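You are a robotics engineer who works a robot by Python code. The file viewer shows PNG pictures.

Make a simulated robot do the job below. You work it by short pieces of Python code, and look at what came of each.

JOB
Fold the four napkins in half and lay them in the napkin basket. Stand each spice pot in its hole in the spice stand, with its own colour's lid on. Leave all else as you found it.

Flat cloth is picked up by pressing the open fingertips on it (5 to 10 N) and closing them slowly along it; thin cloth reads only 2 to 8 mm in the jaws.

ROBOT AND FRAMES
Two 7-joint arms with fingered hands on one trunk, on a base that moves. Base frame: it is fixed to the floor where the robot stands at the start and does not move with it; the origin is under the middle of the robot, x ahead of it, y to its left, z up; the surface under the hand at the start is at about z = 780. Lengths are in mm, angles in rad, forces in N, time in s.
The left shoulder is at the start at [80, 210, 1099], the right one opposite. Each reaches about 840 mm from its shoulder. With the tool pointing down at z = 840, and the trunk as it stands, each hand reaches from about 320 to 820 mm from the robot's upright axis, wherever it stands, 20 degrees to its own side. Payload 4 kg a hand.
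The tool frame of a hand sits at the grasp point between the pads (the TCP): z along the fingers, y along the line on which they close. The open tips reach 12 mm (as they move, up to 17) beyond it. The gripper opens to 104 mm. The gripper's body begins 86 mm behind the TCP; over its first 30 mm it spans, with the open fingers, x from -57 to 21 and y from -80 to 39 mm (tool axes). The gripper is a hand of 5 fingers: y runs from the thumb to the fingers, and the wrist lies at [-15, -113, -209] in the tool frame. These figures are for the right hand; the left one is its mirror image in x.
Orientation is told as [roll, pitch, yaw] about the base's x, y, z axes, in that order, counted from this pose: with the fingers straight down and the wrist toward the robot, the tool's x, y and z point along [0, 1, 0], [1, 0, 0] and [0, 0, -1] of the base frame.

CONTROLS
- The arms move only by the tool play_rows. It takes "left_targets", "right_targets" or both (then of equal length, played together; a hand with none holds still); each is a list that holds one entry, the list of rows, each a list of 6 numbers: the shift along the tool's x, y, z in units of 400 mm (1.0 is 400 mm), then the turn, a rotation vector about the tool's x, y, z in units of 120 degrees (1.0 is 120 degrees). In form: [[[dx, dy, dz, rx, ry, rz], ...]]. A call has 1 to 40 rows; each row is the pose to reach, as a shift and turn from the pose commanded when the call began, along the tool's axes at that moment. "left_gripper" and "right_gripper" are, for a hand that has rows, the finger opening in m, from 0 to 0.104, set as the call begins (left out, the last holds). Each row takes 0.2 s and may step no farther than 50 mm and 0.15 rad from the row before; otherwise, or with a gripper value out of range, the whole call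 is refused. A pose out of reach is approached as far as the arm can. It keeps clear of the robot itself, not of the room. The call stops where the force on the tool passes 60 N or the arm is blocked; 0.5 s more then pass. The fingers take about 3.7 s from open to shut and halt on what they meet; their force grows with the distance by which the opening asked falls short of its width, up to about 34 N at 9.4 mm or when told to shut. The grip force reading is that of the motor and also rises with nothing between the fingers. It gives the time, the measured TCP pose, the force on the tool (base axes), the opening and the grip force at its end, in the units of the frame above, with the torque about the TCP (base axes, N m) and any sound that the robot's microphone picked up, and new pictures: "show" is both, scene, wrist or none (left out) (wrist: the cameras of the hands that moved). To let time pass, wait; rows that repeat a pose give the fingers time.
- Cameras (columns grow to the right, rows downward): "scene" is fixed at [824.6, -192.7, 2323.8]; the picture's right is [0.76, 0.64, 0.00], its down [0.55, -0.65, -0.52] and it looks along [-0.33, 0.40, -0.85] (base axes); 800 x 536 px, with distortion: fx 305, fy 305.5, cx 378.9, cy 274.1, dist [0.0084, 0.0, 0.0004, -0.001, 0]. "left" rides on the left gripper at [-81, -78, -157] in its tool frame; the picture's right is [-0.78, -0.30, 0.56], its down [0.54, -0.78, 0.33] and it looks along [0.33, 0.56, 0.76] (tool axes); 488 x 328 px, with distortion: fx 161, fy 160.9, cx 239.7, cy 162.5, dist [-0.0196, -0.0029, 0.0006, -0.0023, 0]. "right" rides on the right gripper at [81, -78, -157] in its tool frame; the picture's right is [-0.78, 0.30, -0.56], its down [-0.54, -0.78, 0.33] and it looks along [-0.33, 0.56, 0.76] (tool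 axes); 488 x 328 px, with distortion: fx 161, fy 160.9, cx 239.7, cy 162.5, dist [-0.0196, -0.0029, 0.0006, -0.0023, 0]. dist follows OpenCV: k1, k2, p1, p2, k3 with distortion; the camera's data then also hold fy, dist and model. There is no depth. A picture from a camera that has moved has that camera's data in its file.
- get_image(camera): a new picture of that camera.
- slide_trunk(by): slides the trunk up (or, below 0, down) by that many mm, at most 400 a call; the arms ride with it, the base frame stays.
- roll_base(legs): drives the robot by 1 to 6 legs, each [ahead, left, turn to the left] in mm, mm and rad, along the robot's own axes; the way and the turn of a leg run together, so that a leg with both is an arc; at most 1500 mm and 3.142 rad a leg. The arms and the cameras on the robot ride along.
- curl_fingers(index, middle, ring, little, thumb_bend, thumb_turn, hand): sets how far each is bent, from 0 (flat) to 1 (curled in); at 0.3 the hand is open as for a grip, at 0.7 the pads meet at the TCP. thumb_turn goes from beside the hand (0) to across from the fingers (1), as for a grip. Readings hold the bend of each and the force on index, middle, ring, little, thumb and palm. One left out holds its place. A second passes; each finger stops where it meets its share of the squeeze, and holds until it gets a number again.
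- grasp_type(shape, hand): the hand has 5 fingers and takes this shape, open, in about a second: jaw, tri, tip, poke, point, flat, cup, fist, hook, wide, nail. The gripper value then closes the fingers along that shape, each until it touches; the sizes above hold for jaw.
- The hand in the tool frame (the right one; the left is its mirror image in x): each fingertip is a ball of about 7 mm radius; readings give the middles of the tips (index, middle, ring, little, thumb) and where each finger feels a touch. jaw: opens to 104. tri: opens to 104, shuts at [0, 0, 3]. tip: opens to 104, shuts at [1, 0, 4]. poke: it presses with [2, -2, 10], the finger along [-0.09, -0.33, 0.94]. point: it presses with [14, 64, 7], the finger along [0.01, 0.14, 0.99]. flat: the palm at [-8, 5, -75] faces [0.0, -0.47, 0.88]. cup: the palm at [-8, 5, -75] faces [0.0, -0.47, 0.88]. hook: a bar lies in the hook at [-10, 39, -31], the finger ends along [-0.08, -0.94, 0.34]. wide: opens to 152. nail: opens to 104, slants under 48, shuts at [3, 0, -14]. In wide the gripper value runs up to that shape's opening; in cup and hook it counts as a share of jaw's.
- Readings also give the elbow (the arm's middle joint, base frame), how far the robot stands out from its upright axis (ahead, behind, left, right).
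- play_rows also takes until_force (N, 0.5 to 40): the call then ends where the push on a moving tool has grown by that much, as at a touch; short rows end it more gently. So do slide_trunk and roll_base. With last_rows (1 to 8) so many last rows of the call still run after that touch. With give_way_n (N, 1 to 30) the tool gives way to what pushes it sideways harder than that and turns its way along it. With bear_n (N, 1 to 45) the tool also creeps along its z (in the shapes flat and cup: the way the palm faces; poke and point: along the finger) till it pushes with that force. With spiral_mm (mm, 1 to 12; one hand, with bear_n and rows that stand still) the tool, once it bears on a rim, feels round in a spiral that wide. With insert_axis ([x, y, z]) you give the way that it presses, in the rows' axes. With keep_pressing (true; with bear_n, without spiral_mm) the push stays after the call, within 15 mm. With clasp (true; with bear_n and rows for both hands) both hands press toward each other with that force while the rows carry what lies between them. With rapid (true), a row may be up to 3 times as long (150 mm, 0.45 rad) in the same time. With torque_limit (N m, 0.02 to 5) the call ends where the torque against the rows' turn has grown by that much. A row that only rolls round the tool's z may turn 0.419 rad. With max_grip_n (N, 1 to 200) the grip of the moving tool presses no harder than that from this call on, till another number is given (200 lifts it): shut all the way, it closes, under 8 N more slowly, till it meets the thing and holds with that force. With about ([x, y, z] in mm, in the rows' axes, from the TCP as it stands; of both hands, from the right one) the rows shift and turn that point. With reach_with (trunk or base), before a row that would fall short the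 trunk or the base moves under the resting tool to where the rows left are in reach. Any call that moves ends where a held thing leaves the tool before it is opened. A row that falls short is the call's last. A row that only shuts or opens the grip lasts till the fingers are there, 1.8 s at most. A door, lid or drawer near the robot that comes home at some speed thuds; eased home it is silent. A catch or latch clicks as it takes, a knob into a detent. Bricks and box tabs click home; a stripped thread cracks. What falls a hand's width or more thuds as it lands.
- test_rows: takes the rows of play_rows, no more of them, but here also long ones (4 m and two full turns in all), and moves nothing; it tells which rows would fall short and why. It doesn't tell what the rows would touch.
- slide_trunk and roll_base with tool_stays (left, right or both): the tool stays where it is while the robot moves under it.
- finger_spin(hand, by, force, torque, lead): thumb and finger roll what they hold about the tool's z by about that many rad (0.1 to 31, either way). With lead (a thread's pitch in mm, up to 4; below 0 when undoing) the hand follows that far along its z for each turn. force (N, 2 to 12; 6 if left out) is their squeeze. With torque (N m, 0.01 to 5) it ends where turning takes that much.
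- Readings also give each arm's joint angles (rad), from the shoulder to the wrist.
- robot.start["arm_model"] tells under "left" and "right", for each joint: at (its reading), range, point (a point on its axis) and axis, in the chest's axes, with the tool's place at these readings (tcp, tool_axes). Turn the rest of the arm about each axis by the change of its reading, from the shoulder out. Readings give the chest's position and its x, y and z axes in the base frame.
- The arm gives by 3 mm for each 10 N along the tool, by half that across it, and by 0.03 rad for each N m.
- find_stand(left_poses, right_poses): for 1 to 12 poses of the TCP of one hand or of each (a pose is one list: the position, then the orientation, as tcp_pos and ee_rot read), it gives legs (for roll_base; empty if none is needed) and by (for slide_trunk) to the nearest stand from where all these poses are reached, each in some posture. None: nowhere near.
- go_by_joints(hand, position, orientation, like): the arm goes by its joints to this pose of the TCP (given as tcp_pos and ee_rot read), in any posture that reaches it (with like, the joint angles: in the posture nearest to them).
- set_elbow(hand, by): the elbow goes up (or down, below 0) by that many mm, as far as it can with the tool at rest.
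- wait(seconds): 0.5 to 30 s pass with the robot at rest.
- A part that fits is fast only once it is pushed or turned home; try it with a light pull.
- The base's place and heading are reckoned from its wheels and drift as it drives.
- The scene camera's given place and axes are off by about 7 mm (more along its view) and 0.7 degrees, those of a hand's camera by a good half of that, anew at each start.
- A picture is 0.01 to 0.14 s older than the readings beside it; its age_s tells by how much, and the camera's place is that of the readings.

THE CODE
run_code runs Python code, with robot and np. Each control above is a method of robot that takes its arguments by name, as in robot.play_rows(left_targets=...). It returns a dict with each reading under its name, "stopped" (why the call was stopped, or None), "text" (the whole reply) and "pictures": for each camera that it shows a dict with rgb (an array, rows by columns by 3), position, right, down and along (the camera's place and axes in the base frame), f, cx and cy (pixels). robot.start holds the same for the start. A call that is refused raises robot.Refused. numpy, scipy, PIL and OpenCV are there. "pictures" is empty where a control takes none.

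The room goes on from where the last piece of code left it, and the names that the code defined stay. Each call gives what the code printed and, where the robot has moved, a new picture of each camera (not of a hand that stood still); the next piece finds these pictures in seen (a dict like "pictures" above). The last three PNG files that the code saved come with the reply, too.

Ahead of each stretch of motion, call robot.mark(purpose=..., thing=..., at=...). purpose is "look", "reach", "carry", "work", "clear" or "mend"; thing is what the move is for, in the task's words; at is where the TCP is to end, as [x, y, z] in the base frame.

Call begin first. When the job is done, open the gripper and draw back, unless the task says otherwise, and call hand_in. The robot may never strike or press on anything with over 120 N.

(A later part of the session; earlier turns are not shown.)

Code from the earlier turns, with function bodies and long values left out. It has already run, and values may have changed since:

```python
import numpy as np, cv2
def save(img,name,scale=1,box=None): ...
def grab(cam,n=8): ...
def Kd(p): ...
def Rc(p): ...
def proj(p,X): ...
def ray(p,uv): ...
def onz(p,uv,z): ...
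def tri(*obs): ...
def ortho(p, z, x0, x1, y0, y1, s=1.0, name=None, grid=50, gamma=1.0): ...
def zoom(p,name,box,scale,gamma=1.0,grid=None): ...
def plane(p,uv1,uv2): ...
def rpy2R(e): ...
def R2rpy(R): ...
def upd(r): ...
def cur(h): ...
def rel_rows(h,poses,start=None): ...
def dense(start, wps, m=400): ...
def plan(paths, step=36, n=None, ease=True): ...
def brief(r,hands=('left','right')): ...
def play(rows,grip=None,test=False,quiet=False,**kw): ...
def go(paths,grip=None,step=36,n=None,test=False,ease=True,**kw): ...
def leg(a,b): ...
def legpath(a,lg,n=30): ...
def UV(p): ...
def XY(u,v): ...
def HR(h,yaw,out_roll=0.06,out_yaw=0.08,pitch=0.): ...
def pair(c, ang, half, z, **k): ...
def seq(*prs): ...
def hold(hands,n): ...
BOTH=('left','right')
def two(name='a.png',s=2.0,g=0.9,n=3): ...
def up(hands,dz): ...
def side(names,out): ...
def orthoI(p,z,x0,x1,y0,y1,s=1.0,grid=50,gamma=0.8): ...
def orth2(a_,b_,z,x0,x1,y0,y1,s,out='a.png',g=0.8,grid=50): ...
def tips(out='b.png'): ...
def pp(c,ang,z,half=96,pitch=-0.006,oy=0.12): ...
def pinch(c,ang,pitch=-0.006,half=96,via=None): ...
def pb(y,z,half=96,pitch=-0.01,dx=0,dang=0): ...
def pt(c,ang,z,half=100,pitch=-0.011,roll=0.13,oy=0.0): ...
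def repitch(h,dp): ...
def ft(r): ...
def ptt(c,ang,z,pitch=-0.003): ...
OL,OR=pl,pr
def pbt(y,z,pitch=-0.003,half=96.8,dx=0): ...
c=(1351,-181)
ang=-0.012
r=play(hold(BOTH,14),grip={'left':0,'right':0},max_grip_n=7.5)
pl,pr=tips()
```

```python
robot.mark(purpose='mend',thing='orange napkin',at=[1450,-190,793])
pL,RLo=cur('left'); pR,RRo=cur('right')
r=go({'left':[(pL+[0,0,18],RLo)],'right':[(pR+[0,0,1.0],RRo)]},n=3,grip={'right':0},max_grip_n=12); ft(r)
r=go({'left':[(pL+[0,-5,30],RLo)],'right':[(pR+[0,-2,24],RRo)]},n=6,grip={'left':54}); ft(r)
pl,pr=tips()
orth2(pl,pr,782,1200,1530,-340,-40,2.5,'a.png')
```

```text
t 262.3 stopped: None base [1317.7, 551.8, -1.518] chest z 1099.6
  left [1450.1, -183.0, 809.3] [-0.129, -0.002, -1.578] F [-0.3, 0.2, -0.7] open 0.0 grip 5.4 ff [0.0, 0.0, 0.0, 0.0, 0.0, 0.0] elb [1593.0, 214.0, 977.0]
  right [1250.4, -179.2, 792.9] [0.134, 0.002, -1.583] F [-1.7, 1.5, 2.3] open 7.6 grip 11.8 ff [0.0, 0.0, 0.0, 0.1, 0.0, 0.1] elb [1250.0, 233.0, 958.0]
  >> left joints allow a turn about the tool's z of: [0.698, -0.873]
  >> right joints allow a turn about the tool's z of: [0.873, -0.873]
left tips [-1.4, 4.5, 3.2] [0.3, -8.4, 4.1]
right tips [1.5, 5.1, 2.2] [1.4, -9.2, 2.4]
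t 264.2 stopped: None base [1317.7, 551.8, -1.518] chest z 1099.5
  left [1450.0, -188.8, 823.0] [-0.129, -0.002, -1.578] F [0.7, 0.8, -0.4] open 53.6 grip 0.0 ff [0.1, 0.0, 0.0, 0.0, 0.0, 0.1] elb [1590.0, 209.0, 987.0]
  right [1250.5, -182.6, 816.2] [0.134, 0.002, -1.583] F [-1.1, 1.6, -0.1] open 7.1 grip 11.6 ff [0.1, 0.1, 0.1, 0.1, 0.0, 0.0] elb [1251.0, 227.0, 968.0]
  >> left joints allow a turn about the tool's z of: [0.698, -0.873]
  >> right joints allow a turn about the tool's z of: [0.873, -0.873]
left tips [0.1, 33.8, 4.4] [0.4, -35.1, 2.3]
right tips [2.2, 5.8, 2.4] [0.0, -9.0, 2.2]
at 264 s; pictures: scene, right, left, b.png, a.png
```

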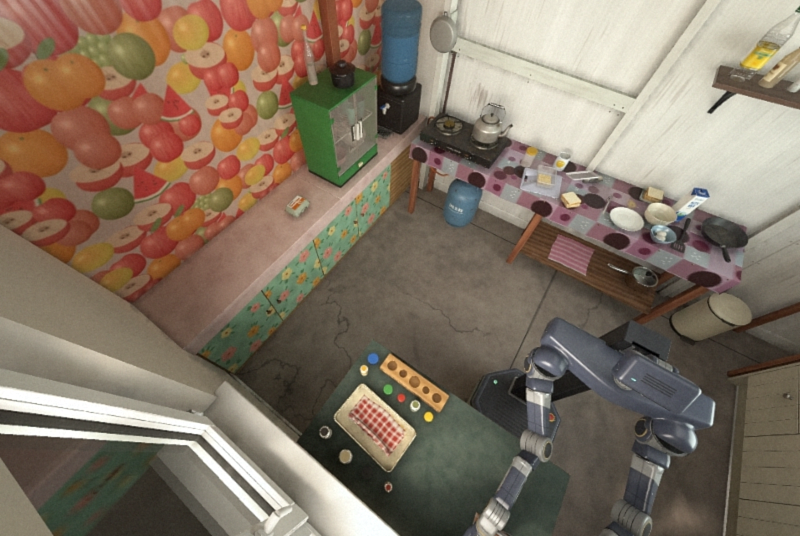

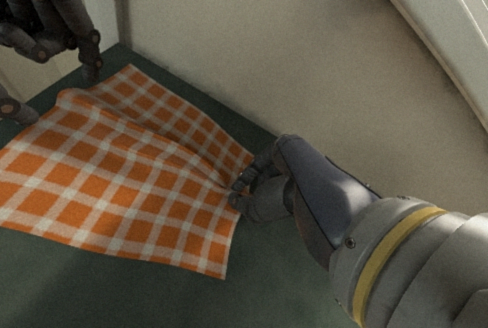

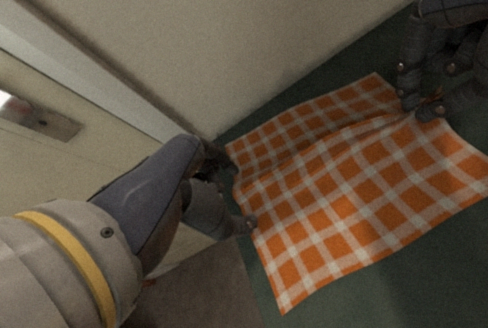

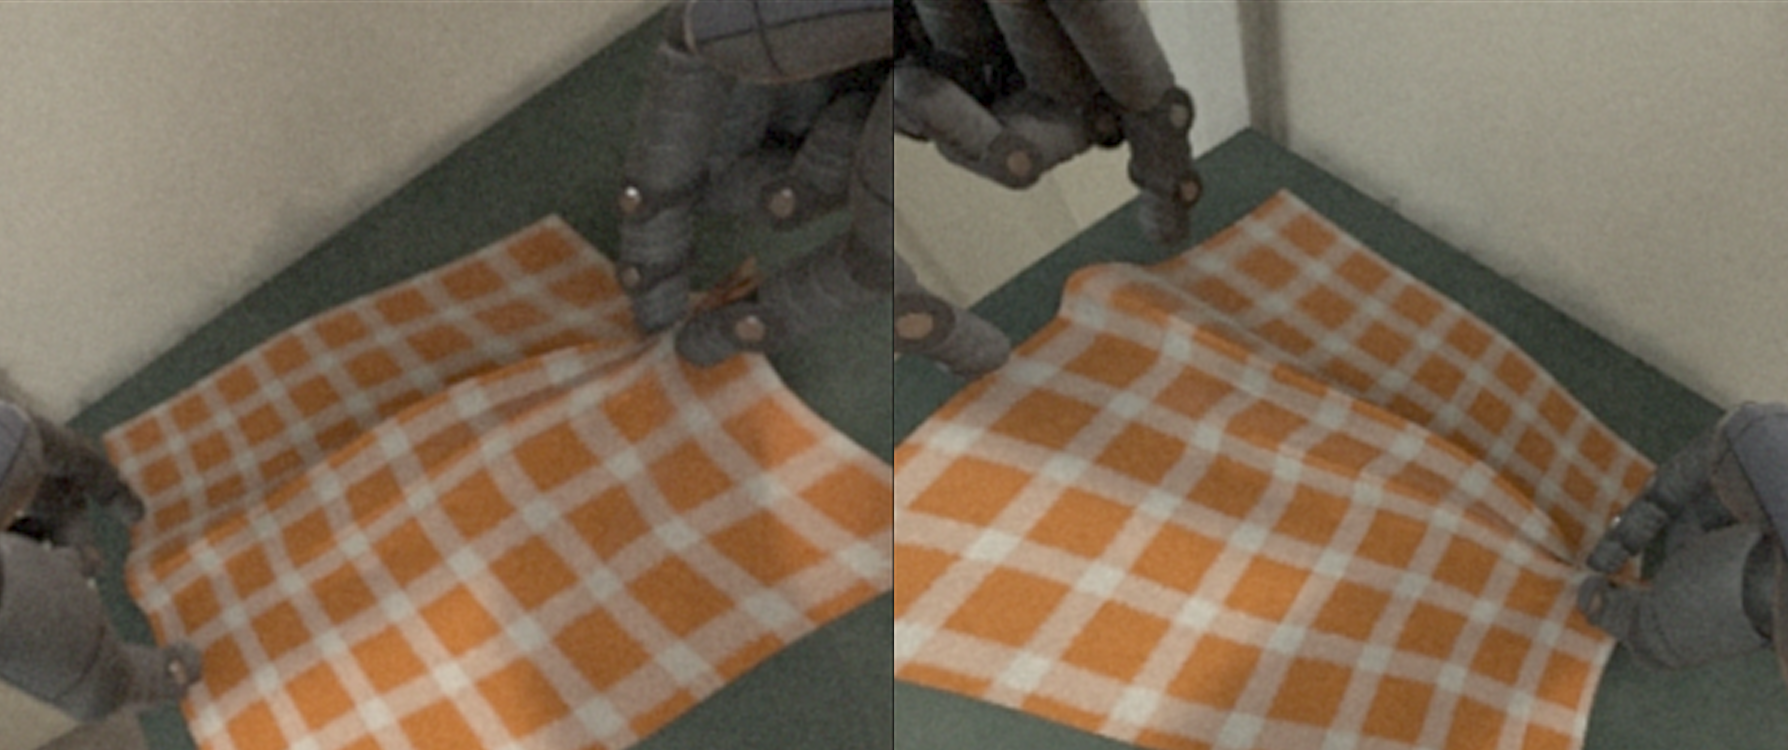

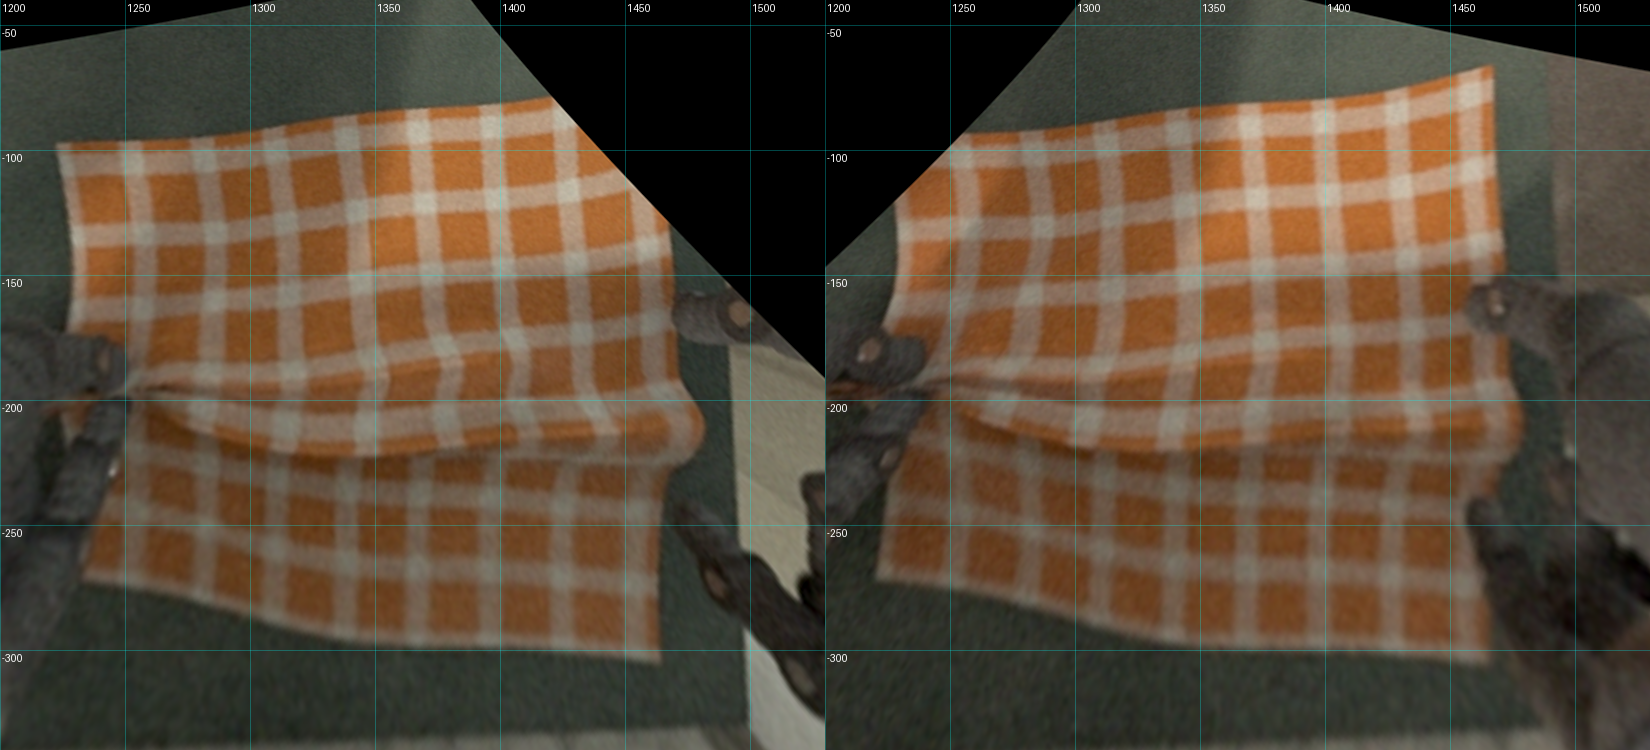

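```python
RL2=HR('left',-np.pi/2-0.012,out_roll=0.13,out_yaw=0.0,pitch=0.006)
r=go({'left':[(np.array([1446,-191,805]),RL2),(np.array([1445.5,-191,793.5]),RL2)]},n=4,quiet=True)
r=play(hold(['left'],6),bear_n=7.5); ft(r)
r=play(hold(['left'],13),grip={'left':0},max_grip_n=7.5); ft(r)
pl,pr=tips()
orth2(pl,pr,782,1200,1530,-340,-40,2.5,'a.png')
```

```text
t 266.7 stopped: None base [1317.7, 551.8, -1.518] chest z 1099.6
  left [1445.4, -190.9, 792.5] [-0.134, 0.003, -1.583] F [2.5, 3.4, 7.4] open 53.6 grip 0.1 ff [0.0, 0.0, 0.0, 0.0, 0.0, 0.1] elb [1579.0, 210.0, 980.0]
  >> left_mean force: [2.32, 2.53, 5.56]
  >> right_mean force: [-1.04, 1.2, -0.06]
  >> left joints allow a turn about the tool's z of: [0.524, -0.698]
left tips [0.1, 33.8, 4.4] [0.4, -35.1, 2.3]
right tips [2.2, 5.8, 2.4] [0.0, -9.0, 2.2]
t 271.3 stopped: None base [1317.7, 551.8, -1.518] chest z 1099.6
  left [1443.9, -191.1, 791.4] [-0.134, 0.005, -1.585] F [1.2, 3.8, 6.9] open 16.0 grip 7.4 ff [0.0, 0.0, 0.0, 0.0, 0.0, 0.1] elb [1578.0, 210.0, 980.0]
  >> left_mean force: [1.86, 3.42, 7.24]
  >> right_mean force: [-1.47, 1.5, -0.04]
  >> left joints allow a turn about the tool's z of: [0.524, -0.698]
left tips [-1.2, 9.7, 1.6] [-1.3, -8.7, 0.9]
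right tips [2.2, 5.8, 2.4] [0.0, -9.0, 2.2]
at 271 s; pictures: scene, left, b.png, a.png
```

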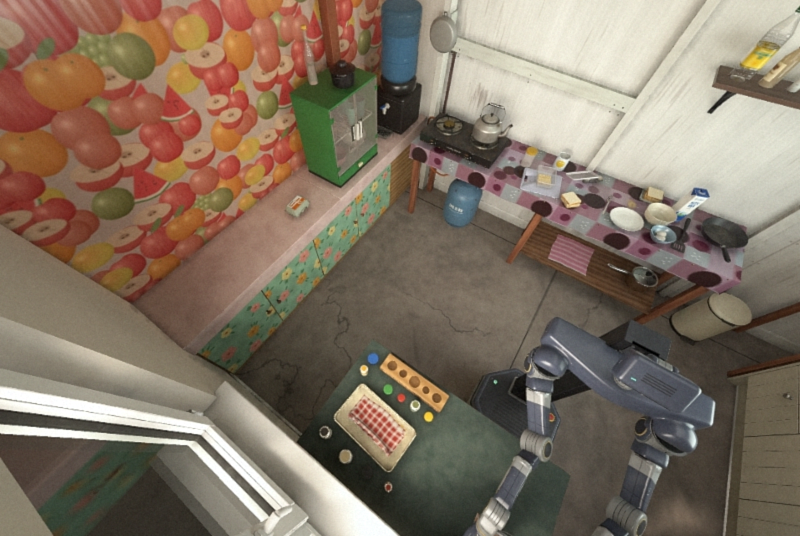

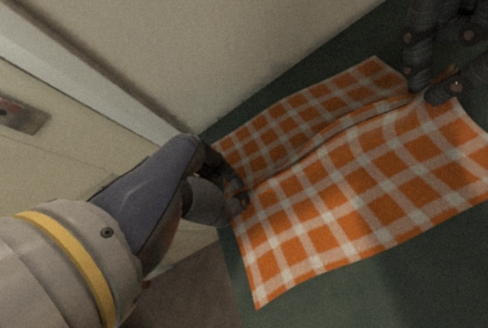

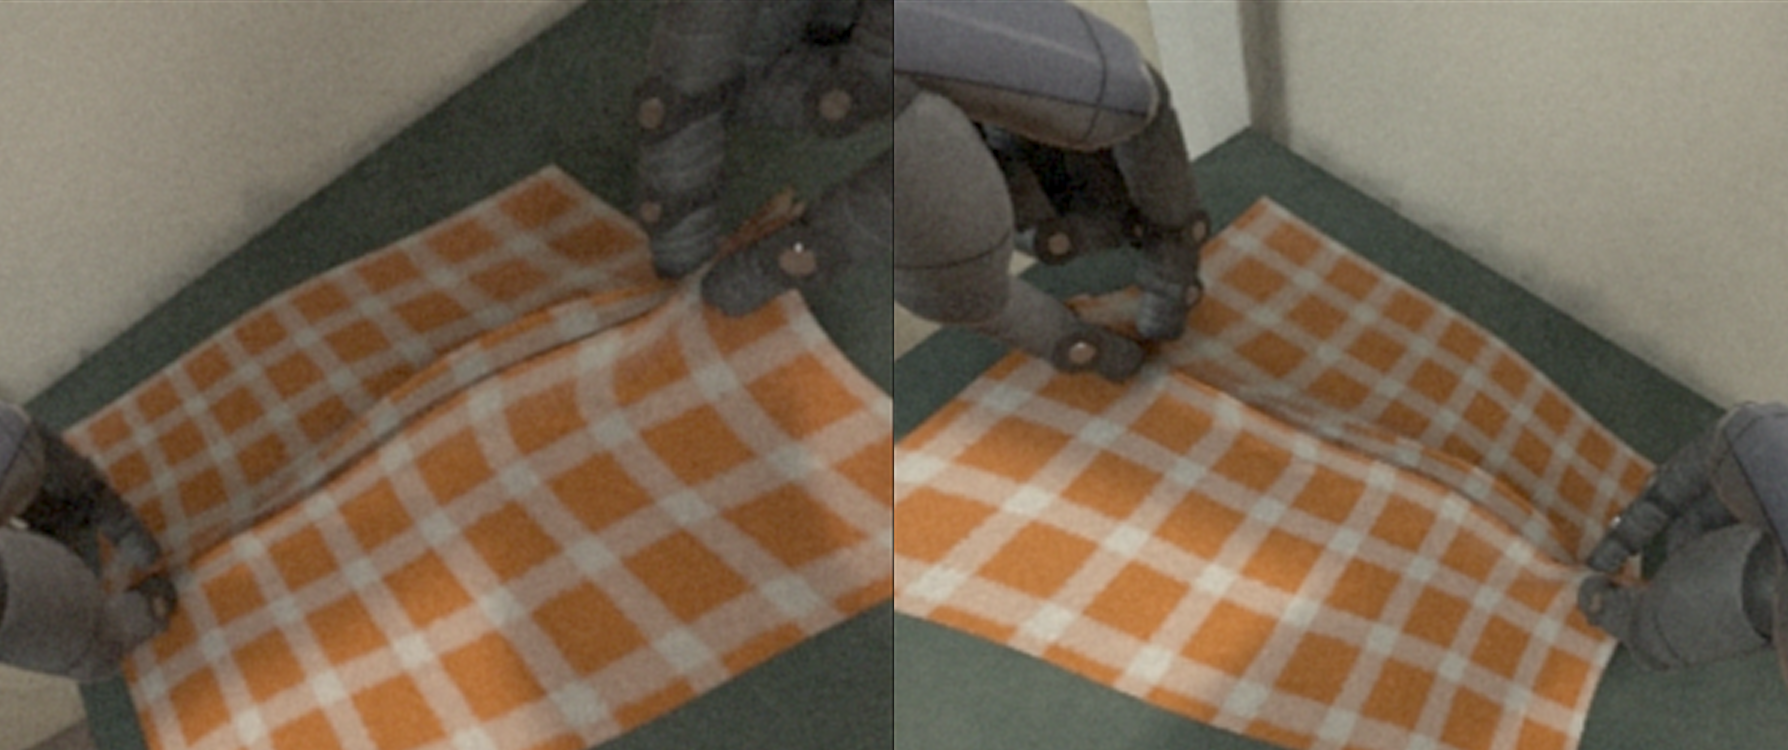

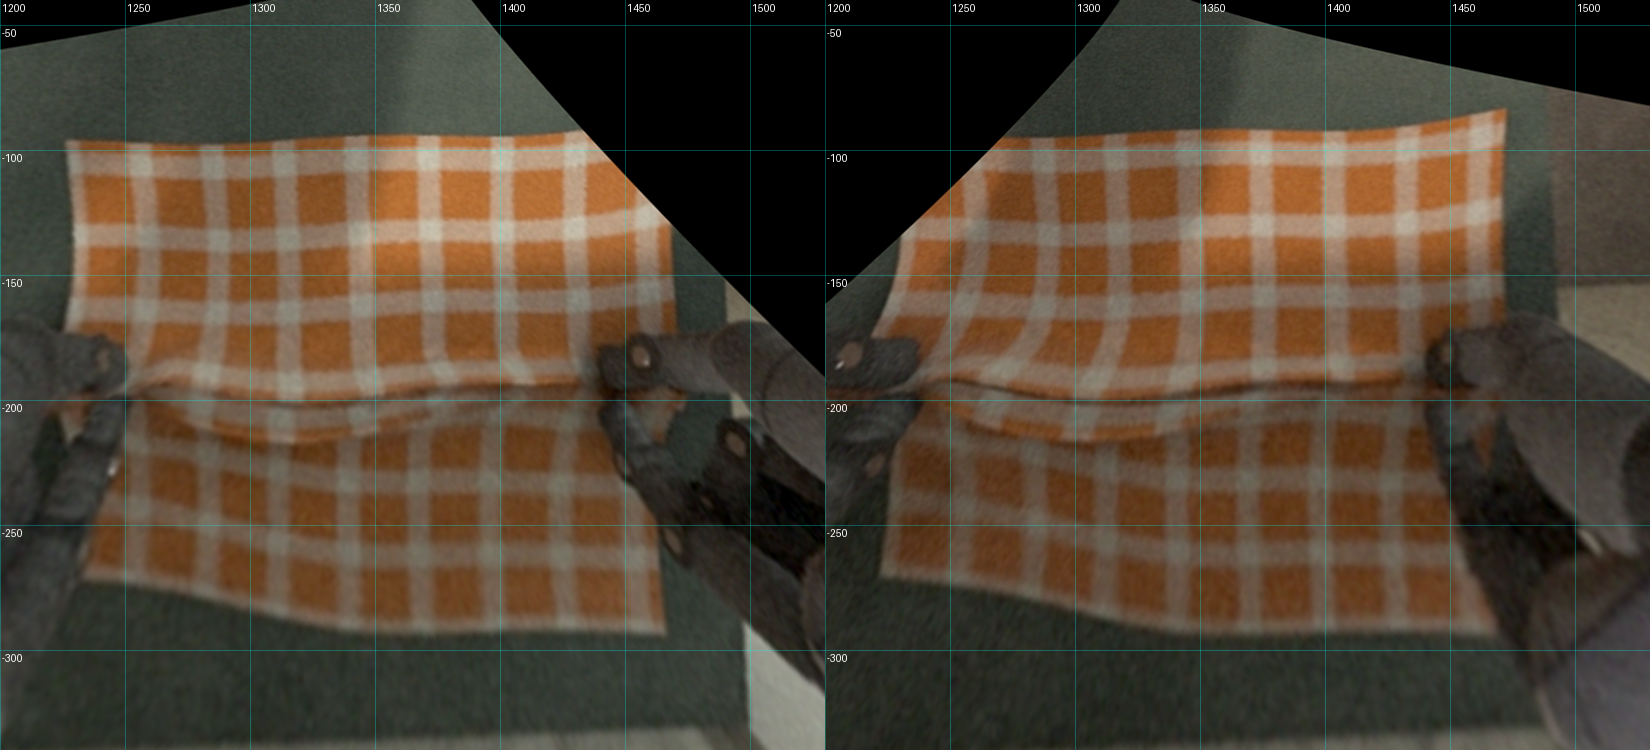

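```python
robot.mark(purpose='work',thing='orange napkin',at=[1348,-186,850])
r=go(up(['left'],2.2),n=4,grip={'left':0},max_grip_n=12); ft(r)
def ptt2(c,ang,z,half=97.2,pitch=0.003): return pair(c,ang,half,z,out_roll=0.13,out_yaw=0.0,pitch=pitch)
r=go(seq(ptt2((1347,-186),-0.035,835),ptt2((1347,-185),-0.03,855)),n=5); ft(r)
pl,pr=tips()
orth2(pl,pr,782,1200,1530,-340,-40,2.5,'a.png')
```

```text
t 272.5 stopped: None base [1317.7, 551.7, -1.518] chest z 1099.6
  left [1444.3, -191.6, 793.2] [-0.134, 0.003, -1.583] F [0.7, 0.3, 5.2] open 12.5 grip 12.4 ff [0.0, 0.0, 0.0, 0.1, 0.1, 0.1] elb [1579.0, 210.0, 980.0]
  >> left joints allow a turn about the tool's z of: [0.524, -0.698]
left tips [-0.4, 11.1, 2.1] [-0.7, -5.8, 1.0]
right tips [2.2, 5.8, 2.4] [0.0, -9.0, 2.2]
t 273.9 stopped: None base [1317.7, 551.8, -1.518] chest z 1099.5
  left [1444.8, -187.5, 852.4] [-0.129, 0.002, -1.6] F [0.0, -0.4, 1.4] open 9.0 grip 11.9 ff [0.1, 0.1, 0.0, 0.1, 0.0, 0.0] elb [1588.0, 205.0, 997.0]
  right [1250.3, -182.5, 855.5] [0.134, 0.003, -1.606] F [-1.1, 1.3, -1.1] open 7.1 grip 12.3 ff [0.0, 0.0, 0.1, 0.1, 0.1, 0.1] elb [1256.0, 222.0, 983.0]
  >> left joints allow a turn about the tool's z of: [0.698, -0.873]
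  >> right joints allow a turn about the tool's z of: [0.873, -1.047]
left tips [-0.6, 9.7, 3.1] [-1.1, -4.7, 1.0]
right tips [2.2, 5.8, 2.4] [0.0, -9.0, 2.2]
at 274 s; pictures: scene, right, left, b.png, a.png
```

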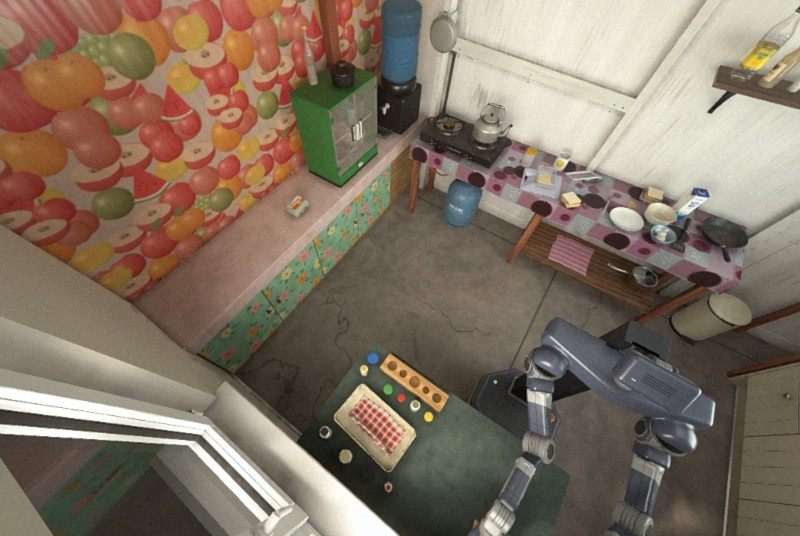

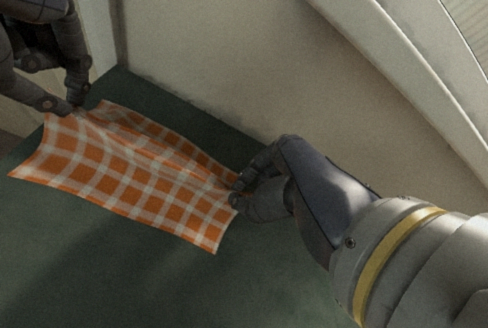

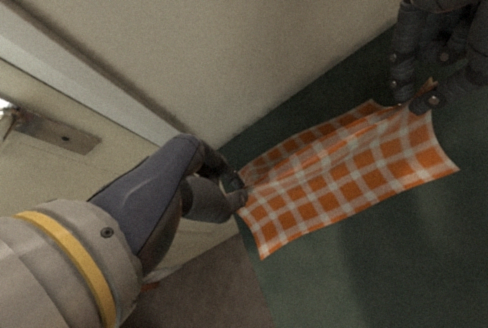

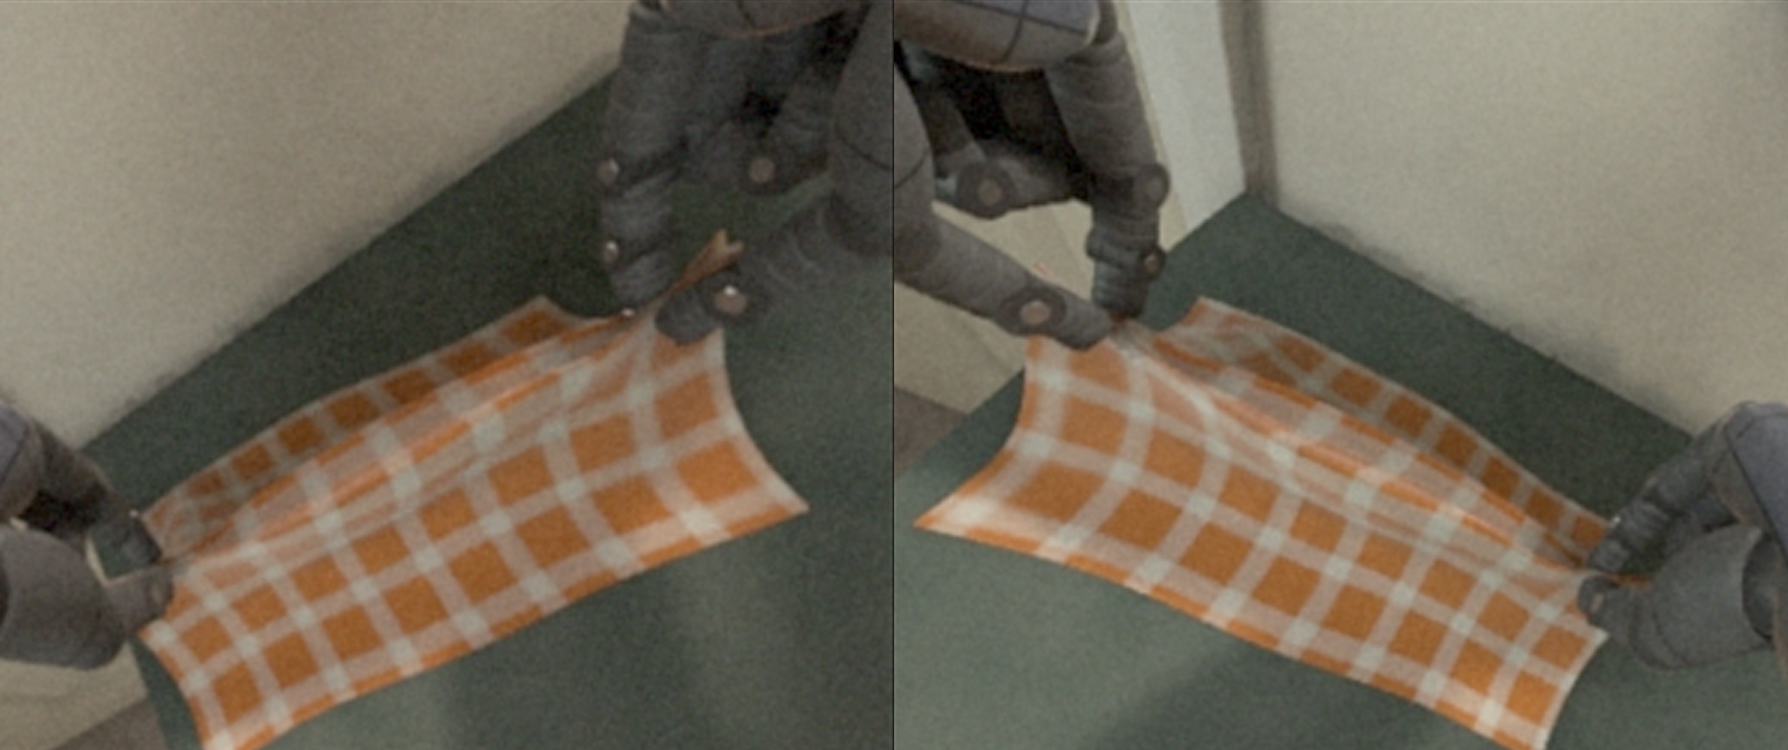

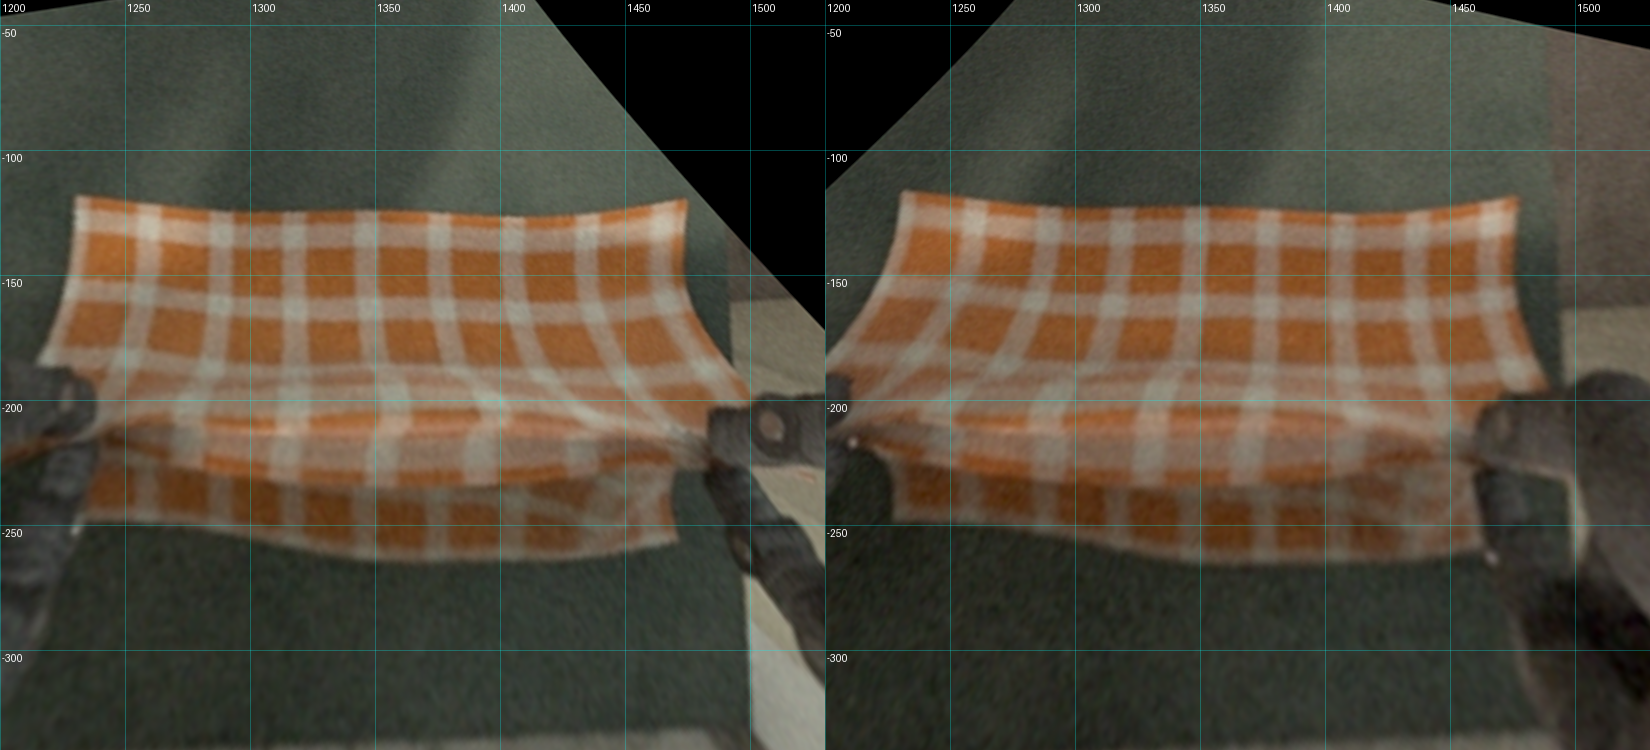

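```python
robot.mark(purpose='carry',thing='orange napkin',at=[711,-40,835])
r=go(seq(ptt2((1347,-180),-0.028,905),ptt2((1348,-155),-0.025,955),ptt2((1349,-112),-0.022,968)),step=24,grip={'left':0,'right':0},max_grip_n=14); ft(r)
r=upd(robot.roll_base(legs=[[0,-642,0]])); brief(r,BOTH)
L5=grab('left',6);R5=grab('right',6)
orth2(L5,R5,824,500,920,-260,40,2.0,'a.png')
pl,pr=tips()
```

```text
t 276.4 stopped: None base [1317.7, 551.8, -1.518] chest z 1100.2
  left [1446.2, -113.9, 968.3] [-0.129, 0.007, -1.59] F [0.5, 0.0, 0.2] open 7.6 grip 14.3 ff [0.0, 0.0, 0.0, 0.0, 0.0, 0.1] elb [1629.0, 211.0, 1013.0]
  right [1251.9, -109.8, 967.6] [0.129, 0.009, -1.59] F [-1.4, -0.3, 0.8] open 4.6 grip 13.9 ff [0.0, 0.1, 0.1, 0.1, 0.0, 0.0] elb [1294.0, 240.0, 1005.0]
  >> left joints allow a turn about the tool's z of: [1.396, -1.396]
  >> right joints allow a turn about the tool's z of: [1.396, -1.571]
left tips [-1.2, 9.0, 2.5] [-1.0, -4.1, 2.2]
right tips [1.3, 5.3, 3.1] [-1.5, -10.1, 2.1]
t 280.3 stopped: None base [688.2, 516.0, -1.523] chest z 1100.2
  left [810.5, -149.0, 968.3] [-0.129, 0.007, -1.597] F [-1.4, 0.6, -0.3] open 7.6 grip 13.7 ff [0.0, 0.1, 0.0, 0.0, 0.0, 0.0] elb [995.0, 175.0, 1013.0]
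  right [616.0, -143.3, 967.9] [0.127, 0.009, -1.597] F [-1.0, 1.1, 0.4] open 4.6 grip 13.9 ff [0.0, 0.1, 0.0, 0.0, 0.1, 0.1] elb [660.0, 206.0, 1005.0]
at 280 s; pictures: scene, right, left, a.png, b.png
```

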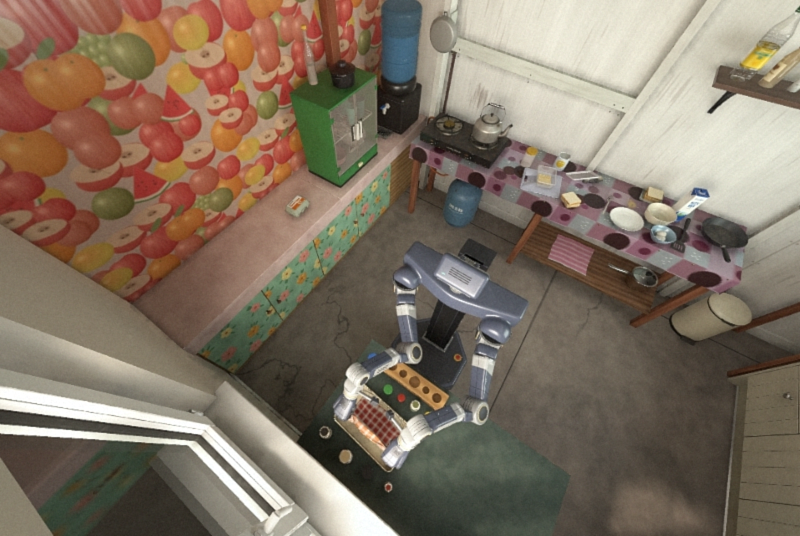

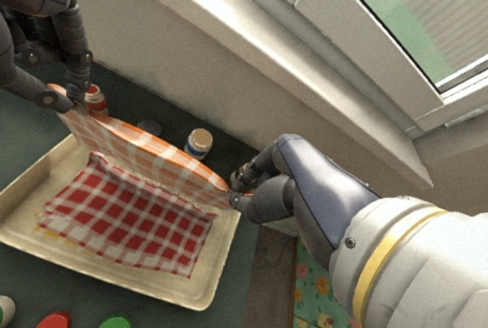

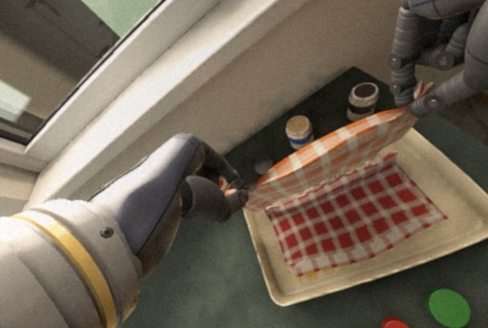

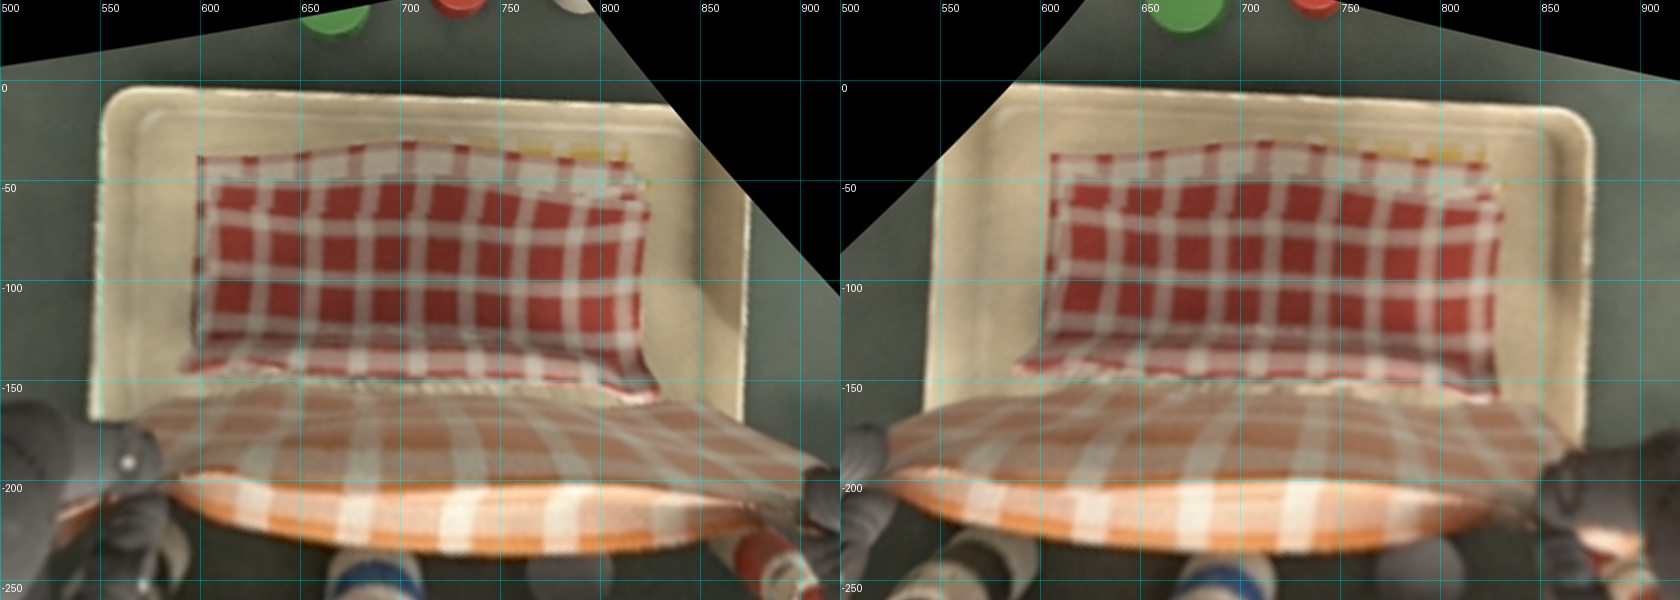

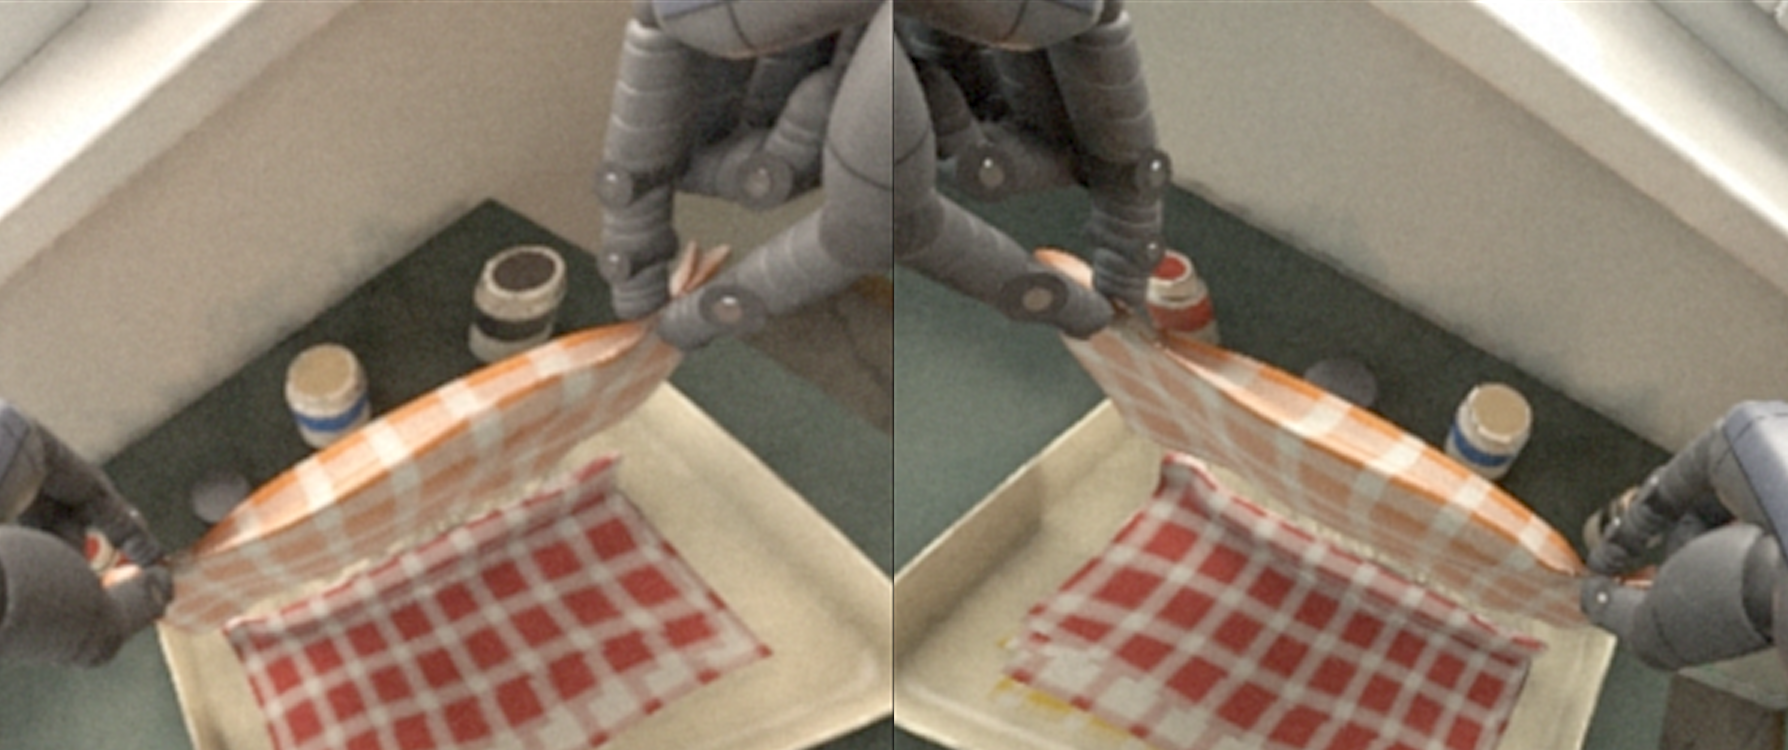

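```python
def pbt(y,z,pitch=0.003,half=97.2,dx=0): return pair((711+dx+(y+107)*0.028,y),-0.028,half,z,out_roll=0.13,out_yaw=0.0,pitch=pitch)
r=go(seq(pbt(-80,966),pbt(-32,955),pbt(-20,935),pbt(-22,914)),step=20)
pl,pr=tips()
orth2(pl,pr,797,520,920,-200,40,2.1,'a.png')
```

```text
t 283.1 stopped: None base [688.0, 516.0, -1.523] chest z 1099.9
  left [810.0, -24.4, 913.7] [-0.129, 0.007, -1.597] F [1.1, 0.8, 0.8] open 7.6 grip 14.2 ff [0.1, 0.1, 0.1, 0.1, 0.1, 0.0] elb [1030.0, 237.0, 928.0]
  right [615.5, -19.2, 913.5] [0.129, 0.005, -1.599] F [-0.9, 1.0, -1.1] open 4.6 grip 14.5 ff [0.1, 0.0, 0.0, 0.1, 0.1, 0.0] elb [680.0, 295.0, 919.0]
  >> left joints allow a turn about the tool's z of: [2.443, -2.443]
  >> right joints allow a turn about the tool's z of: [2.793, -2.967]
at 284 s; pictures: scene, right, left, b.png, a.png
```

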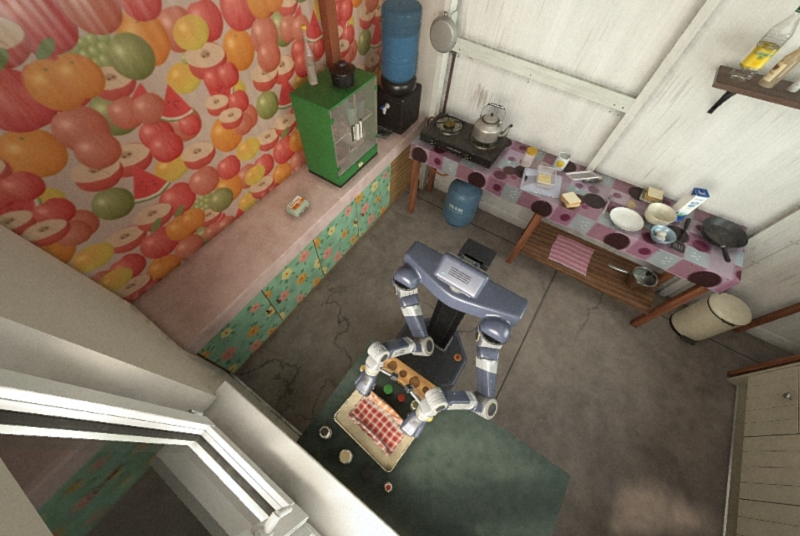

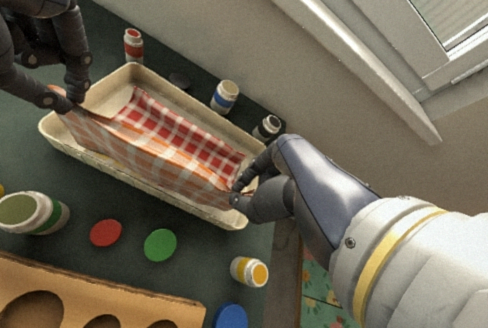

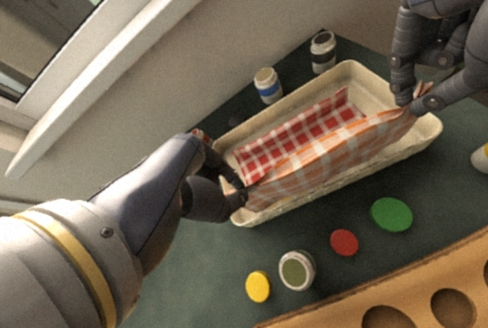

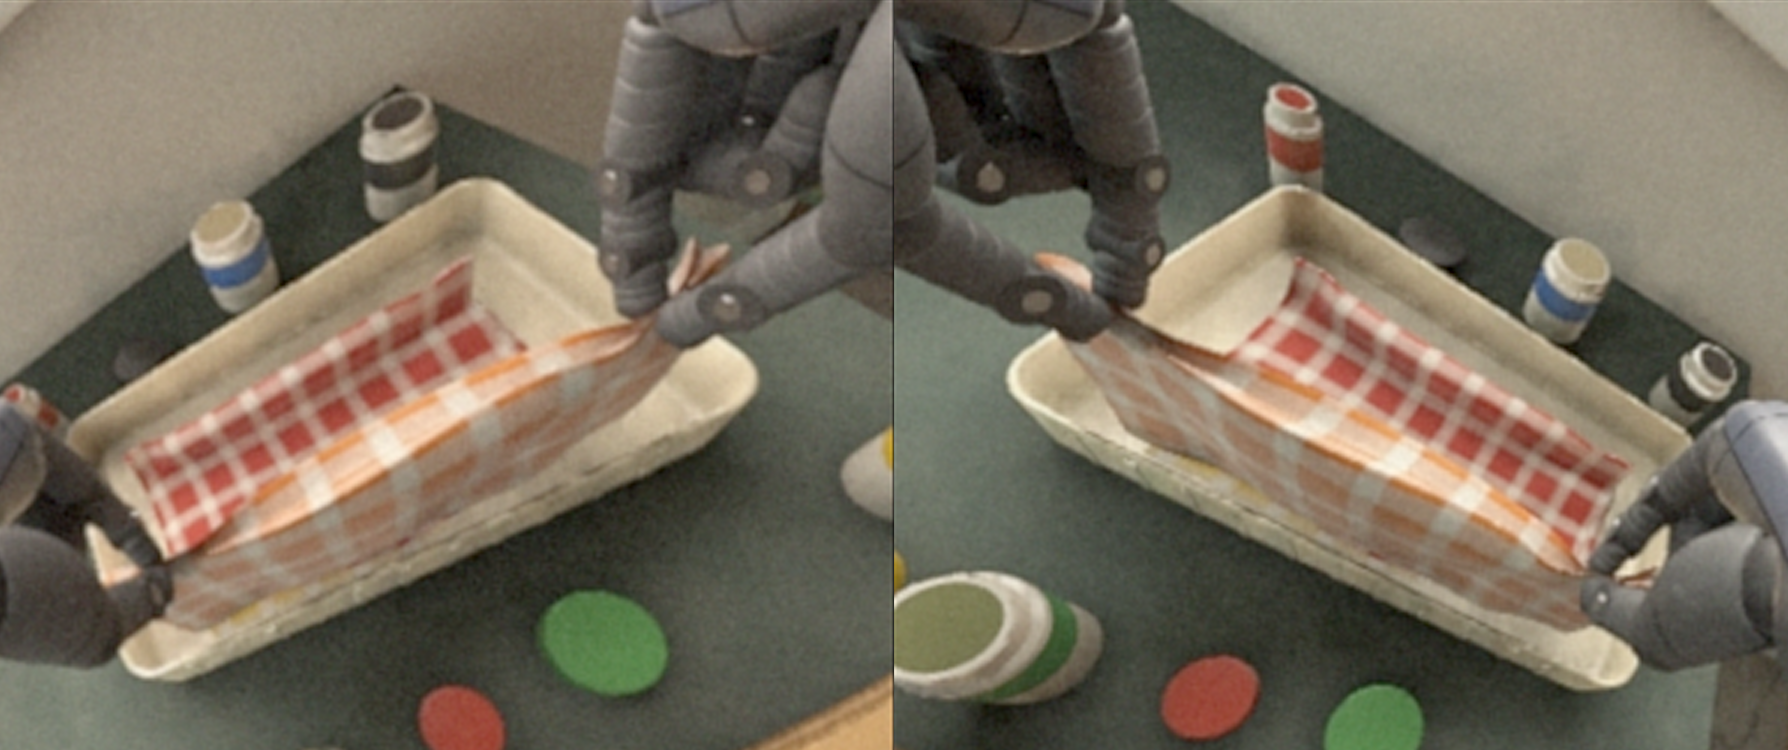

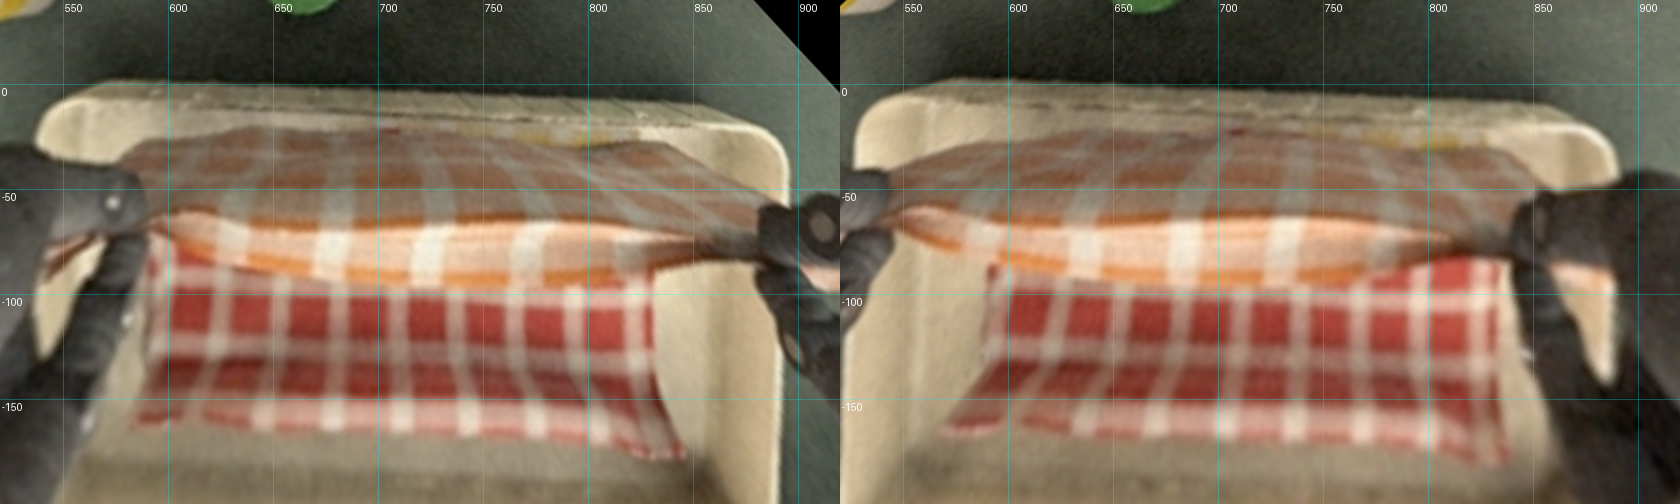

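```python
r=go(seq(pbt(-29,905),pbt(-48,897),pbt(-67,877),pbt(-86,857),pbt(-103,842)),step=15)
pl,pr=tips()
orth2(pl,pr,797,520,920,-200,40,2.1,'a.png')
```

```text
t 286.0 stopped: None base [688.0, 516.0, -1.523] chest z 1100.4
  left [808.3, -106.0, 843.1] [-0.131, -0.004, -1.597] F [-1.0, 1.0, -0.1] open 7.6 grip 14.3 ff [0.0, 0.0, 0.0, 0.0, 0.0, 0.0] elb [1013.0, 231.0, 924.0]
  right [614.4, -100.4, 843.0] [0.134, 0.0, -1.599] F [-1.7, 1.3, 0.1] open 4.6 grip 14.5 ff [0.0, 0.0, 0.1, 0.1, 0.0, 0.1] elb [658.0, 272.0, 914.0]
  >> left joints allow a turn about the tool's z of: [1.745, -1.92]
  >> right joints allow a turn about the tool's z of: [1.92, -2.094]
at 286 s; pictures: scene, right, left, b.png, a.png
```

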